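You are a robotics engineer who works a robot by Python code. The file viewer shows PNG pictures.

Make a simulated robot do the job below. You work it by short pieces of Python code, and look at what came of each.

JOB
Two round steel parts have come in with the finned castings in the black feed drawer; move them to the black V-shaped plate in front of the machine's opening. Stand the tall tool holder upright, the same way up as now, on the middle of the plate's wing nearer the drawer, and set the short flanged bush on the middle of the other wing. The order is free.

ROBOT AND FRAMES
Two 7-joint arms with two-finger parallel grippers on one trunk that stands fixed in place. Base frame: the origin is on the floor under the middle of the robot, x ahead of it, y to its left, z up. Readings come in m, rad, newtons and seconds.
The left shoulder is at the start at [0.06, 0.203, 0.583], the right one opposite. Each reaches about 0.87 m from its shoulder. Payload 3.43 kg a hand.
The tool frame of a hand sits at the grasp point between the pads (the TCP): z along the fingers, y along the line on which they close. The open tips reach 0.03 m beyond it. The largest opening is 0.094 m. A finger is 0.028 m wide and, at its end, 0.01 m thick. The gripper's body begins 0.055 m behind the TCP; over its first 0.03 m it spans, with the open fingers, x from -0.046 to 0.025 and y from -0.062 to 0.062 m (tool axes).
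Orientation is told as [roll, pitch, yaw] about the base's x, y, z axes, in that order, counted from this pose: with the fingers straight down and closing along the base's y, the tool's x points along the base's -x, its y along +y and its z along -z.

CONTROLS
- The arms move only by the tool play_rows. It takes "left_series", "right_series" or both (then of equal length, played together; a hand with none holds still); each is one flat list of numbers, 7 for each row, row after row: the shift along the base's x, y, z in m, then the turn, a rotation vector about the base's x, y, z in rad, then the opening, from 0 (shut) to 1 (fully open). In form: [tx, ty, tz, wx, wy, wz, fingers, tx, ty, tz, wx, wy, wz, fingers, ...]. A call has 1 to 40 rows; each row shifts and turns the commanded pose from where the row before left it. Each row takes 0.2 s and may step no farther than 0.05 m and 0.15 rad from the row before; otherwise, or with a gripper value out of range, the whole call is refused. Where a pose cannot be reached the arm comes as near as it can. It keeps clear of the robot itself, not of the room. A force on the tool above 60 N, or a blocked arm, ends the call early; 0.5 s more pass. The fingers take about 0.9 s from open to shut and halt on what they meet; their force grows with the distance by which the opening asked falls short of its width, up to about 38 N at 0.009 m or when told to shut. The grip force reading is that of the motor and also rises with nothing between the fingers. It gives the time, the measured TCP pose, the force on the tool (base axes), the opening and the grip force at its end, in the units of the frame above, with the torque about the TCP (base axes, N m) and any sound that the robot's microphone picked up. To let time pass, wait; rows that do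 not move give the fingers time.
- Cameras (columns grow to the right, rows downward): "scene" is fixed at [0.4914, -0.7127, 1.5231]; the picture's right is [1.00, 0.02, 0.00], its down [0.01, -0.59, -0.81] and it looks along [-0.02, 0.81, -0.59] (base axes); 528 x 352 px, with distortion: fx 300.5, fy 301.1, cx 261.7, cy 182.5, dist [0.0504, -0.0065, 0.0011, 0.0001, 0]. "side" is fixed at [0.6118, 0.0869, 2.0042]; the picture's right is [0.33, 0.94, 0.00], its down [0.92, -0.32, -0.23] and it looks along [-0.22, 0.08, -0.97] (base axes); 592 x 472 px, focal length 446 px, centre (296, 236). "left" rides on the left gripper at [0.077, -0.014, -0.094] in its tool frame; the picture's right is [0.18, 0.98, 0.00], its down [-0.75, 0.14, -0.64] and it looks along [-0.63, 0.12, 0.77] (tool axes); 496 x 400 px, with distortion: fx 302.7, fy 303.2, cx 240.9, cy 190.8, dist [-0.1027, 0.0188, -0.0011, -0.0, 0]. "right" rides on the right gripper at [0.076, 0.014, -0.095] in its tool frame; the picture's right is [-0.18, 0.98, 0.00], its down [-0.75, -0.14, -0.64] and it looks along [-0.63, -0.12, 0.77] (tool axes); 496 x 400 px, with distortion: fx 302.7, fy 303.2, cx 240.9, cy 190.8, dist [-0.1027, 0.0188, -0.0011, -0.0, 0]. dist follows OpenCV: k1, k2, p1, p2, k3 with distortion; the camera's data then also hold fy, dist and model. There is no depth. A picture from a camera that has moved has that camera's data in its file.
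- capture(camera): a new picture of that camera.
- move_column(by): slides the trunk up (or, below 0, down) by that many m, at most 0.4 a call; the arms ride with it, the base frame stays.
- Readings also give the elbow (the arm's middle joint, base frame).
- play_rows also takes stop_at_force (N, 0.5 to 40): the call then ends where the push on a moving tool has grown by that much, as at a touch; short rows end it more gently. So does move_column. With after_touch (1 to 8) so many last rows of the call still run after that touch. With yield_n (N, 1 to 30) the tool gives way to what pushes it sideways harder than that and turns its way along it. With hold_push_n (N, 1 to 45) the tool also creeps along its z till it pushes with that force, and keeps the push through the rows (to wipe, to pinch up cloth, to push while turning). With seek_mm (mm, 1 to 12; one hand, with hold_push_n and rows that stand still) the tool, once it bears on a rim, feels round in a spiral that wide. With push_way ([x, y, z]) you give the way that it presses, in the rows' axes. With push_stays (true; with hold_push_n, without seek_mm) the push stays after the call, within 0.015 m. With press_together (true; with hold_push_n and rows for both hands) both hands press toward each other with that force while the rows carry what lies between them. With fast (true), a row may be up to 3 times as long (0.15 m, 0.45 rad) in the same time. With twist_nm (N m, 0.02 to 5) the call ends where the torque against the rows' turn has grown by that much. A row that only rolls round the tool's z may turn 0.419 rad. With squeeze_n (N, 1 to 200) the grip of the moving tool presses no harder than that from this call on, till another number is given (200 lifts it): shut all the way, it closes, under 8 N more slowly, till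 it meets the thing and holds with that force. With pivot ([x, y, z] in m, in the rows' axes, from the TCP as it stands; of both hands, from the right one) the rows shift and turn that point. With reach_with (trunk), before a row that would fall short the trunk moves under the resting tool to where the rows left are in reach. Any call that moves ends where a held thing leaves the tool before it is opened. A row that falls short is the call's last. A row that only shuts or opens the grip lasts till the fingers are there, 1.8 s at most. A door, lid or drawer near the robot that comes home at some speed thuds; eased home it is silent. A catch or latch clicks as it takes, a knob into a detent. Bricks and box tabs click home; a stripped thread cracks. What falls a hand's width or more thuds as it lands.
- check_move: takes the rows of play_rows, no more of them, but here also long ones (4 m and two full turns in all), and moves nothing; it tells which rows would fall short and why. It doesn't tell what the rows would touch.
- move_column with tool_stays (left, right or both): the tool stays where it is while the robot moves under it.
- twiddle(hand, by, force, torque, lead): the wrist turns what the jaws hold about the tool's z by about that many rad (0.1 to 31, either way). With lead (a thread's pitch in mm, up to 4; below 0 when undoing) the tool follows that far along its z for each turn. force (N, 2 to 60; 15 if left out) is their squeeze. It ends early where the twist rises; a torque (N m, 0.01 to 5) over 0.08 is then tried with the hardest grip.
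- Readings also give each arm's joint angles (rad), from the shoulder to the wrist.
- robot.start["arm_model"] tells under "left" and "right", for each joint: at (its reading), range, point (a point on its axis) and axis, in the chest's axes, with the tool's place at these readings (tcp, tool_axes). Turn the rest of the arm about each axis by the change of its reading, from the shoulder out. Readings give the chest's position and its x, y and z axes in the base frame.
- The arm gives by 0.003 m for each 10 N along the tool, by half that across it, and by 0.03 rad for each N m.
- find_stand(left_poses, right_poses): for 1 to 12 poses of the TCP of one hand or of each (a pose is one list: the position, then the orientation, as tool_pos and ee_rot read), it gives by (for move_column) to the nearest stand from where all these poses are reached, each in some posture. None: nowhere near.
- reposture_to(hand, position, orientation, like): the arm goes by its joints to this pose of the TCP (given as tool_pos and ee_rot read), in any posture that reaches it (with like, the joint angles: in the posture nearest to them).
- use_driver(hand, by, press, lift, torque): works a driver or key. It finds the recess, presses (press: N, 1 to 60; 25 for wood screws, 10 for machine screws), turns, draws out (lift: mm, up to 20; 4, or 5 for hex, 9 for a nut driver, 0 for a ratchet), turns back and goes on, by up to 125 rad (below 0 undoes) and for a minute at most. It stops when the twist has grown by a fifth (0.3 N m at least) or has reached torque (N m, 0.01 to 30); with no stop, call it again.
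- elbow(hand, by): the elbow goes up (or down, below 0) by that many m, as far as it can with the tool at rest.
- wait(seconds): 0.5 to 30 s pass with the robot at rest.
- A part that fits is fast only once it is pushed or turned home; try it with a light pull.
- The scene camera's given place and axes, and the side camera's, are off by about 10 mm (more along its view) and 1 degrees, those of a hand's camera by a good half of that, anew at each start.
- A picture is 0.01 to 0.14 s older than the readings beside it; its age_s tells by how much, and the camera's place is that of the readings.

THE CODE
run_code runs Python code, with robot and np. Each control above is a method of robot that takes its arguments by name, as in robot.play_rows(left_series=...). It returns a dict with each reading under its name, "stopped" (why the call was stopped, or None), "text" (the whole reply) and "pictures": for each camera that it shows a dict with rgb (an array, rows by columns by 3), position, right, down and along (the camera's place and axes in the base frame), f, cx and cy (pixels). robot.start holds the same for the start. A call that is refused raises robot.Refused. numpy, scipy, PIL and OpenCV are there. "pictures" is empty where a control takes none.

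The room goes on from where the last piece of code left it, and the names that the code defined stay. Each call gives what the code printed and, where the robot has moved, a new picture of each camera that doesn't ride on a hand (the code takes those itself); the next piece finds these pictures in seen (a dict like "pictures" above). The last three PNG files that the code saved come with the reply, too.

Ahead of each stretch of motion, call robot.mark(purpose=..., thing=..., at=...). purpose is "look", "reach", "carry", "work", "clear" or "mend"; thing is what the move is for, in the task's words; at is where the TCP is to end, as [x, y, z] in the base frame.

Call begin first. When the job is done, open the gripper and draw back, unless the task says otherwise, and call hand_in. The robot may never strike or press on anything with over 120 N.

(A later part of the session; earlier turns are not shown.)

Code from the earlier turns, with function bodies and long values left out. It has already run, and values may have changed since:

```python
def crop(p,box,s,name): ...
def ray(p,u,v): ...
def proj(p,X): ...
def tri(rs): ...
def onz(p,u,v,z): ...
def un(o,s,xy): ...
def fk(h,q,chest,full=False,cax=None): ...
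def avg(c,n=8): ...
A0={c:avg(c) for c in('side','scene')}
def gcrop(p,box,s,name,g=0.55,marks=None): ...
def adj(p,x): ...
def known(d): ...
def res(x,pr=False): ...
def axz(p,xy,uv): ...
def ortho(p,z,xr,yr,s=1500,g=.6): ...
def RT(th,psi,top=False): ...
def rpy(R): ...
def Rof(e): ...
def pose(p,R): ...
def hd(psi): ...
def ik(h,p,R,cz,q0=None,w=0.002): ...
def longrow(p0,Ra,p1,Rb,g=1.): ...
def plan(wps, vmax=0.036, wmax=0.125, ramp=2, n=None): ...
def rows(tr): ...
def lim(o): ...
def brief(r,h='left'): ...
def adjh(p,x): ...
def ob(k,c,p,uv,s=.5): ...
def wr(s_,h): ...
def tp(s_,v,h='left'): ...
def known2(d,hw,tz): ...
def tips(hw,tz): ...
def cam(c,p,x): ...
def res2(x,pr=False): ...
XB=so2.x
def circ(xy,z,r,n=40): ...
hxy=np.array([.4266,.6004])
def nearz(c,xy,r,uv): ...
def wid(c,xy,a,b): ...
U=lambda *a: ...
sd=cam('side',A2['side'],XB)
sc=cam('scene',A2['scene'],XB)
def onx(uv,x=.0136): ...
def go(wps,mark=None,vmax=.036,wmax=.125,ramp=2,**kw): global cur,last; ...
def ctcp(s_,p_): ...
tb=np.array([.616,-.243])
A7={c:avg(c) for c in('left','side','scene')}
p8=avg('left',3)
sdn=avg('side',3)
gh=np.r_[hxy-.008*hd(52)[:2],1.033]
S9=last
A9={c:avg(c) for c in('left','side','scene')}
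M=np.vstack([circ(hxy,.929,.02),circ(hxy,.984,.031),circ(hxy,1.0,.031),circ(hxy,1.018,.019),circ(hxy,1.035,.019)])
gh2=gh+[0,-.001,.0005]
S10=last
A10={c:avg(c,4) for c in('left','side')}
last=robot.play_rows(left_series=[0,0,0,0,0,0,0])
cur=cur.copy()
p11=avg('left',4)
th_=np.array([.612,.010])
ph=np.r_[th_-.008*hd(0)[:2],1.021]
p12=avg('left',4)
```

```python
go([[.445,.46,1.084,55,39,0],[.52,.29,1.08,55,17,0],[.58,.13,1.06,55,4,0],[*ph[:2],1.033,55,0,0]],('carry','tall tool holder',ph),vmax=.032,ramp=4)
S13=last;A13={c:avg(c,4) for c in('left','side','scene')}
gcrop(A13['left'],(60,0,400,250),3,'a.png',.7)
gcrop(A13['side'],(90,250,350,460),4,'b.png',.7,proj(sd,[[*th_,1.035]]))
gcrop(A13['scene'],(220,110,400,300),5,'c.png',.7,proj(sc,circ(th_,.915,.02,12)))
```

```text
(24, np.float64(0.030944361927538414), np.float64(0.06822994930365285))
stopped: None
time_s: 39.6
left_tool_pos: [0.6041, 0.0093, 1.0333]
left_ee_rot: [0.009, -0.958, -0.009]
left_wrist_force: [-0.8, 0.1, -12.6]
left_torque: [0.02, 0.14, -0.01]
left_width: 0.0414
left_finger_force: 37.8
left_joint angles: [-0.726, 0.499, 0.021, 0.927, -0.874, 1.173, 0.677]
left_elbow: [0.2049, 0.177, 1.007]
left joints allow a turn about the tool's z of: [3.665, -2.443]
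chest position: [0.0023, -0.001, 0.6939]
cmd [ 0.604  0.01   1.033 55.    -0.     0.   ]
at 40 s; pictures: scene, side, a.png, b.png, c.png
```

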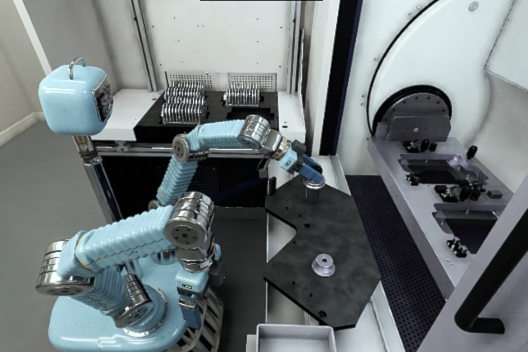

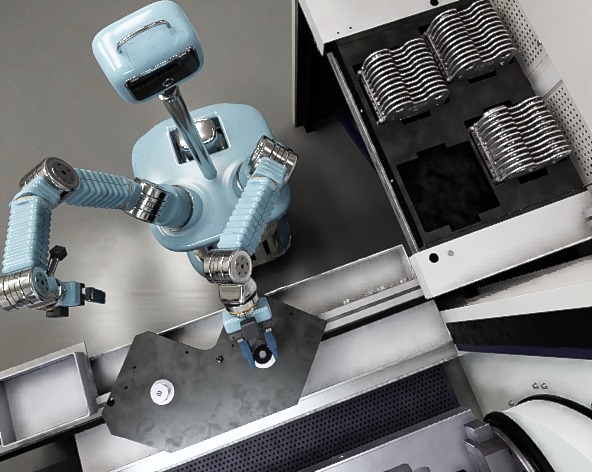

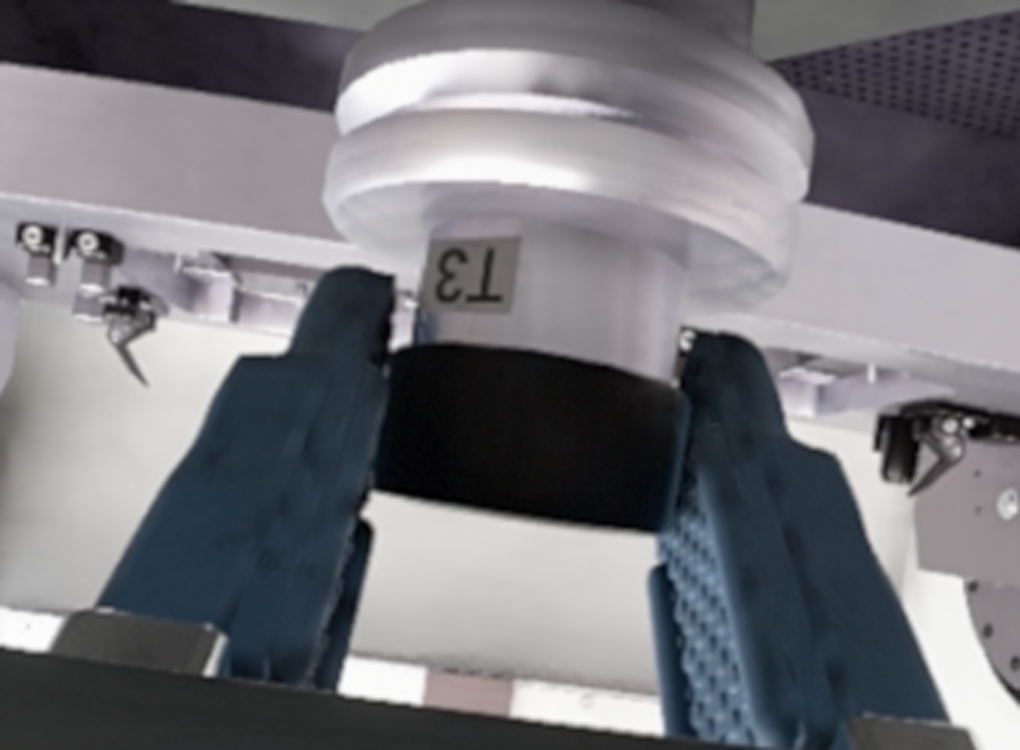

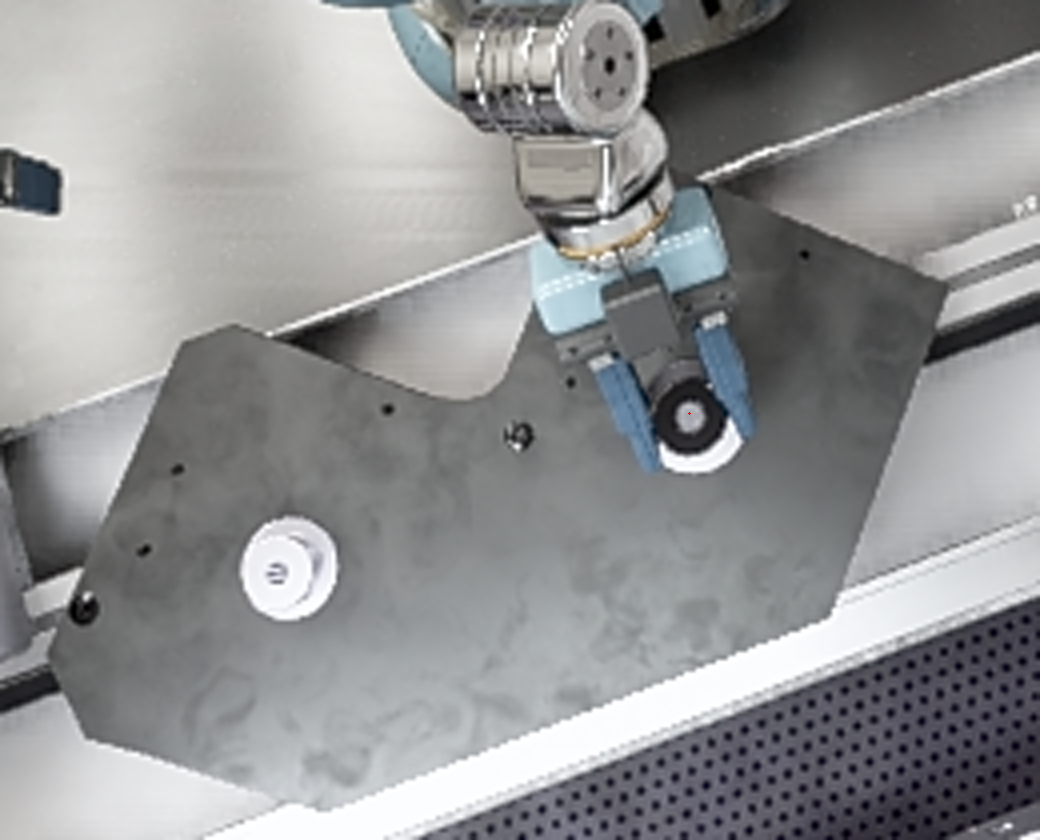

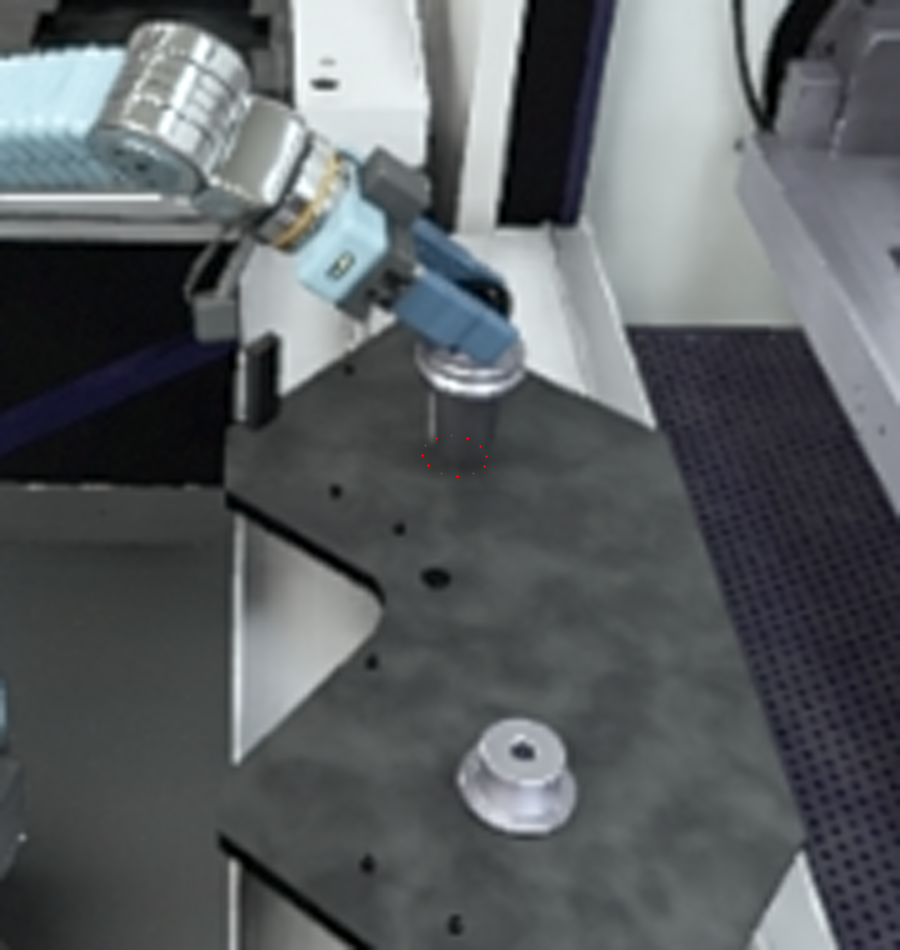

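```python
go([[*ph[:2],1.011,55,0,0]],('carry','tall tool holder',ph),vmax=.0022,ramp=0,stop_at_force=12)
p=avg('left',3);gcrop(p,(60,0,400,250),3,'a.png',.7);print(ctcp(last,p))
```

```text
(11, np.float64(0.0020000000000000018), np.float64(5.284649239407024e-19))
stopped: stopped in row 11 (left hand): the force on the tool changed by as much as was asked; the commanded pose now lies on the row's line, as far along as the tool got
time_s: 42.2
left_tool_pos: [0.6034, 0.0084, 1.0212]
left_ee_rot: [0.0, -0.969, -0.002]
left_wrist_force: [0.1, -0.8, -9.5]
left_torque: [0.05, 0.08, 0.0]
left_width: 0.0414
left_finger_force: 38.5
left_joint angles: [-0.724, 0.461, 0.01, 1.03, -0.89, 1.115, 0.73]
left_elbow: [0.2012, 0.1871, 1.0068]
left joints allow a turn about the tool's z of: [3.84, -2.443]
chest position: [0.0022, -0.0011, 0.6938]
stopped in row 11 (left hand): the force on the tool changed by as much as was asked; the commanded pose now lies on the row's line, as far along as the tool got
cmd [ 0.604  0.01   1.011 55.    -0.     0.   ]
[0.6026 0.0081 1.0222]
at 42 s; pictures: scene, side, a.png
```

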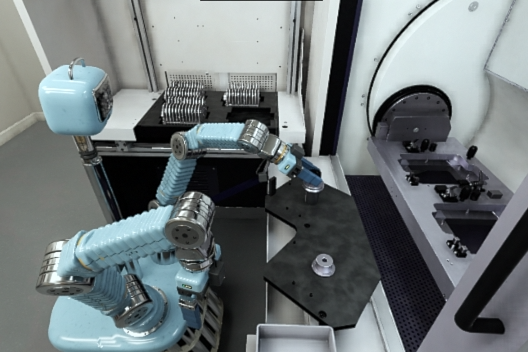

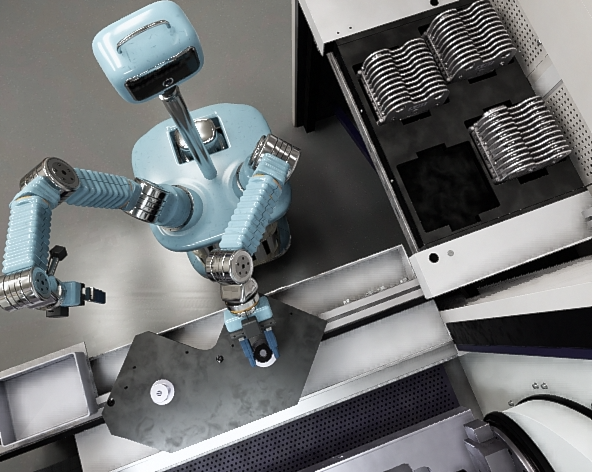

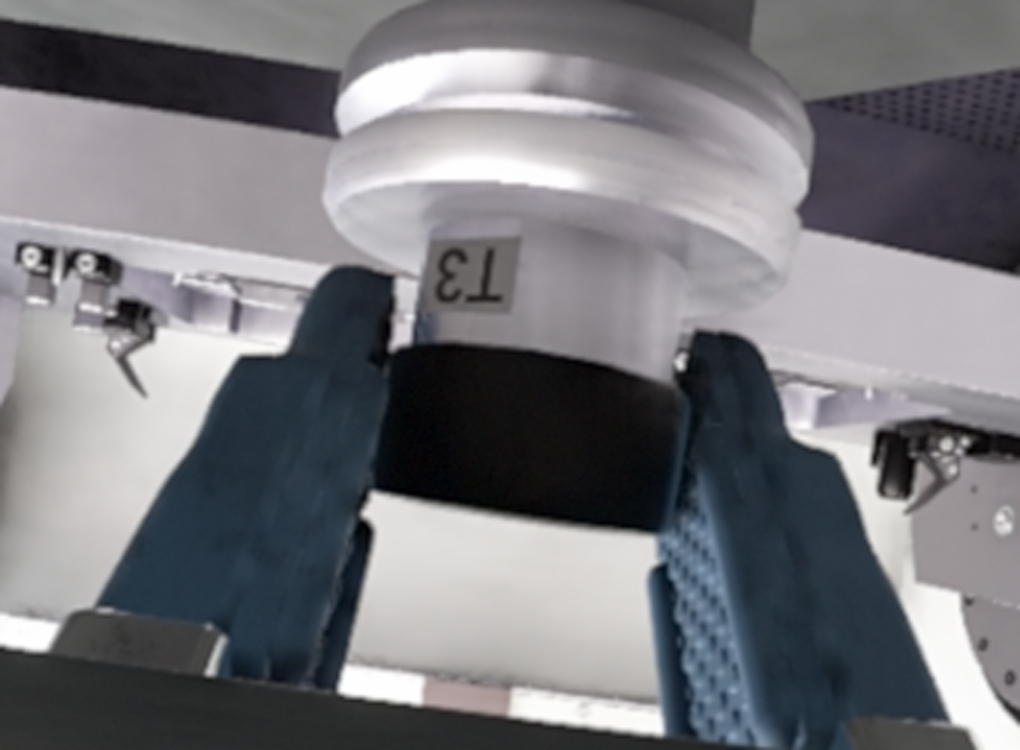

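```python
cur=cur.copy();cur[2]=1.0185
robot.mark(purpose='clear',thing='tall tool holder',at=[.46,.08,1.075])
last=robot.play_rows(left_series=[0,0,-.002,0,0,0,0, 0,0,0,0,0,0,.8]);cur[5]=.8;brief(last)
assert last['left_width']>.065
go([[.565,.01,1.052,55,0,.9],[.46,.08,1.075,55,0,1]],vmax=.028,ramp=2)
F={c:avg(c) for c in('left','side','scene')}
gcrop(F['left'],(0,0,400,250),3,'a.png',.7)
gcrop(F['side'],(90,250,350,460),4,'b.png',.7,proj(sd,[[*th_,1.022],[*tb,.944]]))
gcrop(F['scene'],(220,130,400,335),5,'c.png',.7,proj(sc,np.vstack([circ(th_,.915,.02,12),[[*th_,1.022]]])))
for nm,(a,b,c,d) in{'castings':(0,125,360,520),'casting3':(95,185,475,575),'bin':(350,450,0,95)}.items():
    print(nm,np.abs(F['side']['rgbf'][a:b,c:d]-A0['side']['rgbf'][a:b,c:d]).mean())
```

```text
stopped: None
time_s: 43.2
left_tool_pos: [0.6037, 0.0103, 1.019]
left_ee_rot: [0.0, -0.958, -0.003]
left_wrist_force: [-0.1, -0.1, 0.0]
left_torque: [0.0, 0.02, -0.01]
left_width: 0.0752
left_finger_force: 0.0
left_joint angles: [-0.721, 0.468, 0.012, 1.021, -0.881, 1.124, 0.721]
left_elbow: [0.2016, 0.1883, 1.0097]
left joints allow a turn about the tool's z of: [3.84, -2.443]
chest position: [0.0006, -0.0011, 0.6945]
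(9, np.float64(0.028978505117944156), np.float64(3.7631649547941947e-34))
stopped: None
time_s: 46.0
left_tool_pos: [0.4607, 0.0798, 1.0736]
left_ee_rot: [0.007, -0.958, -0.011]
left_wrist_force: [0.0, -1.0, -1.2]
left_torque: [-0.01, 0.0, 0.01]
left_width: 0.0932
left_finger_force: 0.1
left_joint angles: [-0.855, 0.07, 0.04, 1.342, -0.915, 1.299, 0.761]
left_elbow: [0.0974, 0.275, 1.0303]
left joints allow a turn about the tool's z of: [3.665, -2.094]
chest position: [0.0003, -0.0009, 0.6945]
cmd [ 0.46   0.08   1.075 55.     0.     1.   ]
castings 0.9279666666666667
casting3 1.1878101851851852
bin 1.1992105263157895
at 46 s; pictures: scene, side, a.png, b.png, c.png
```

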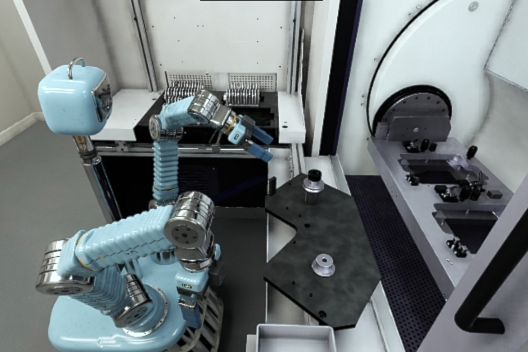

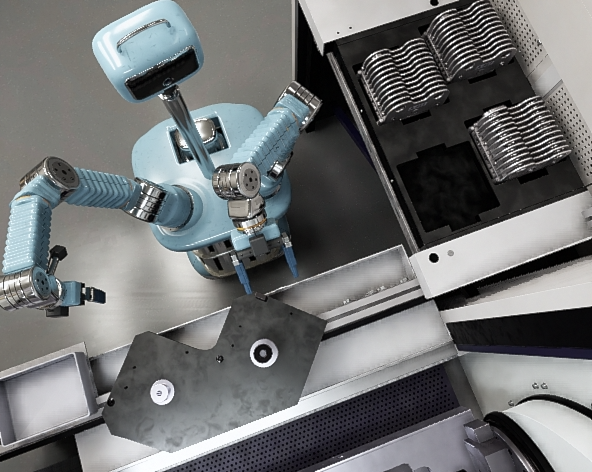

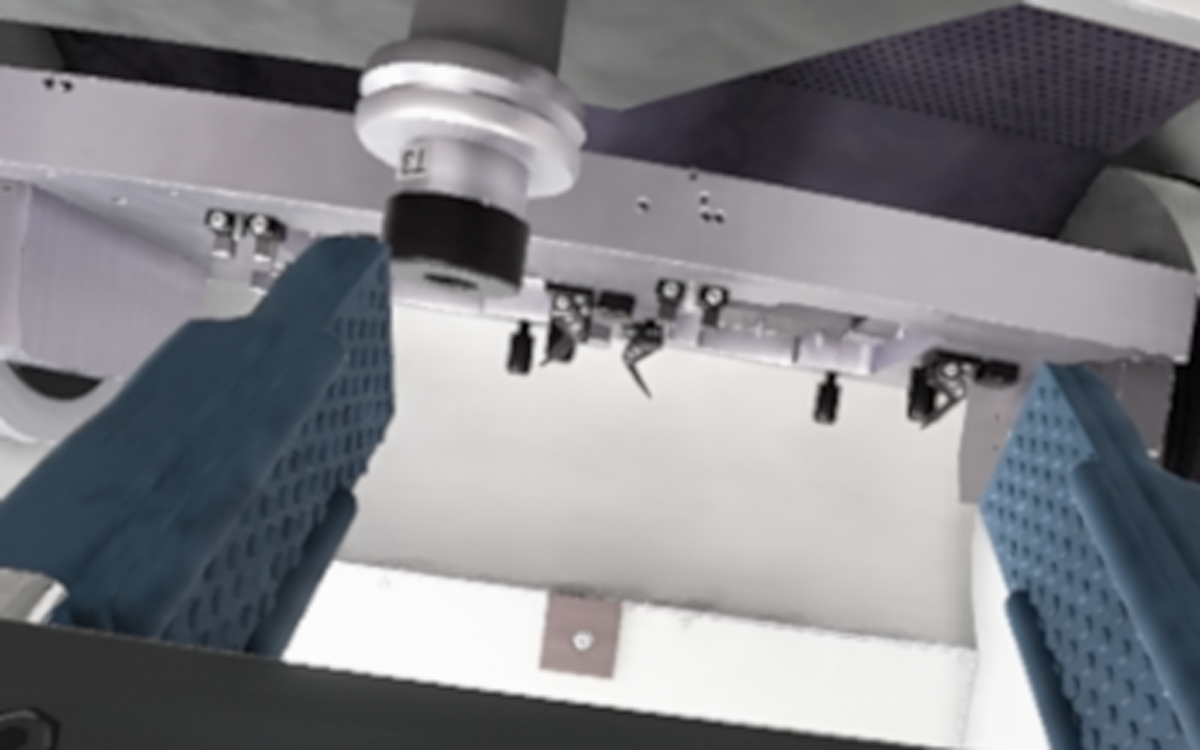

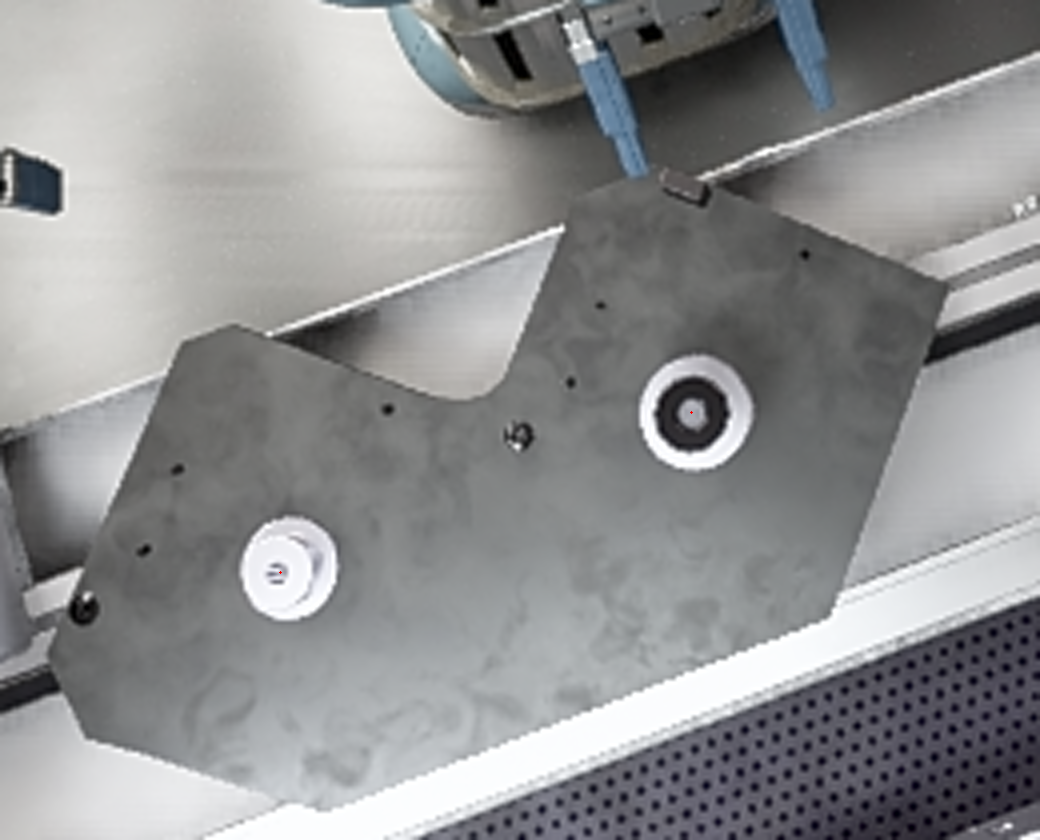

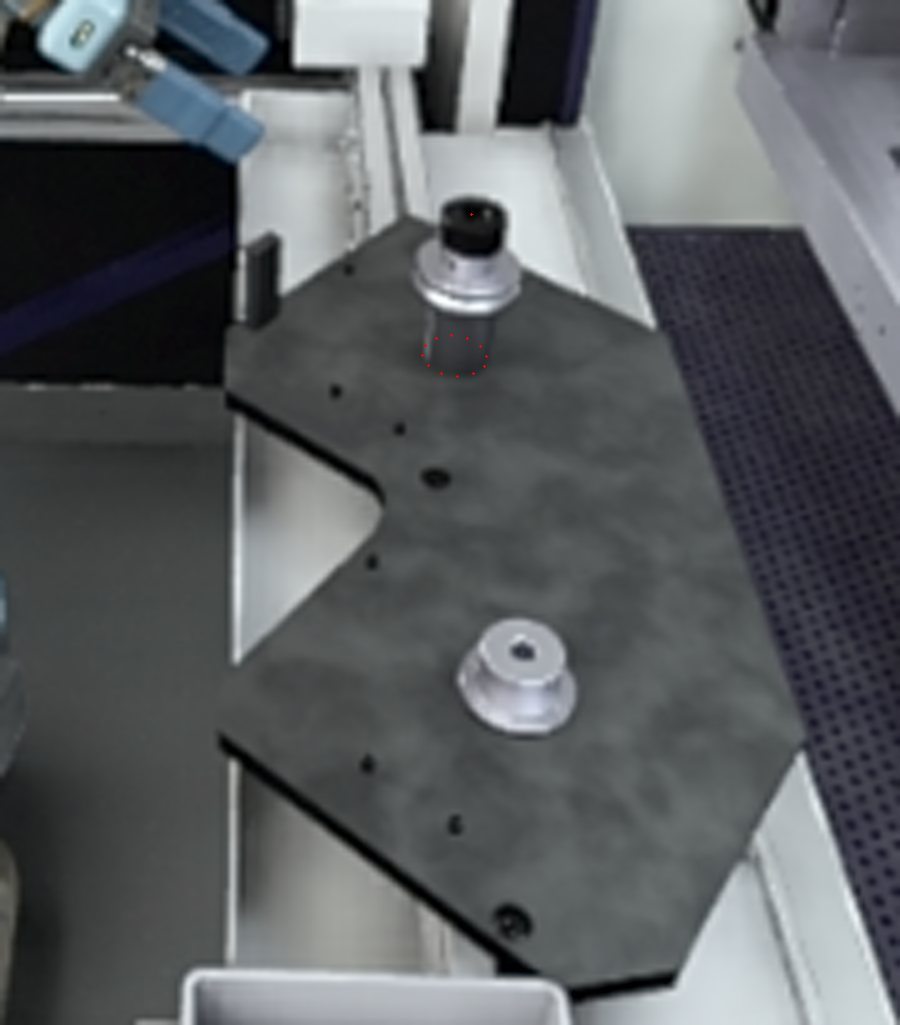

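Request:
hand_in()

```text
Handed in.
```

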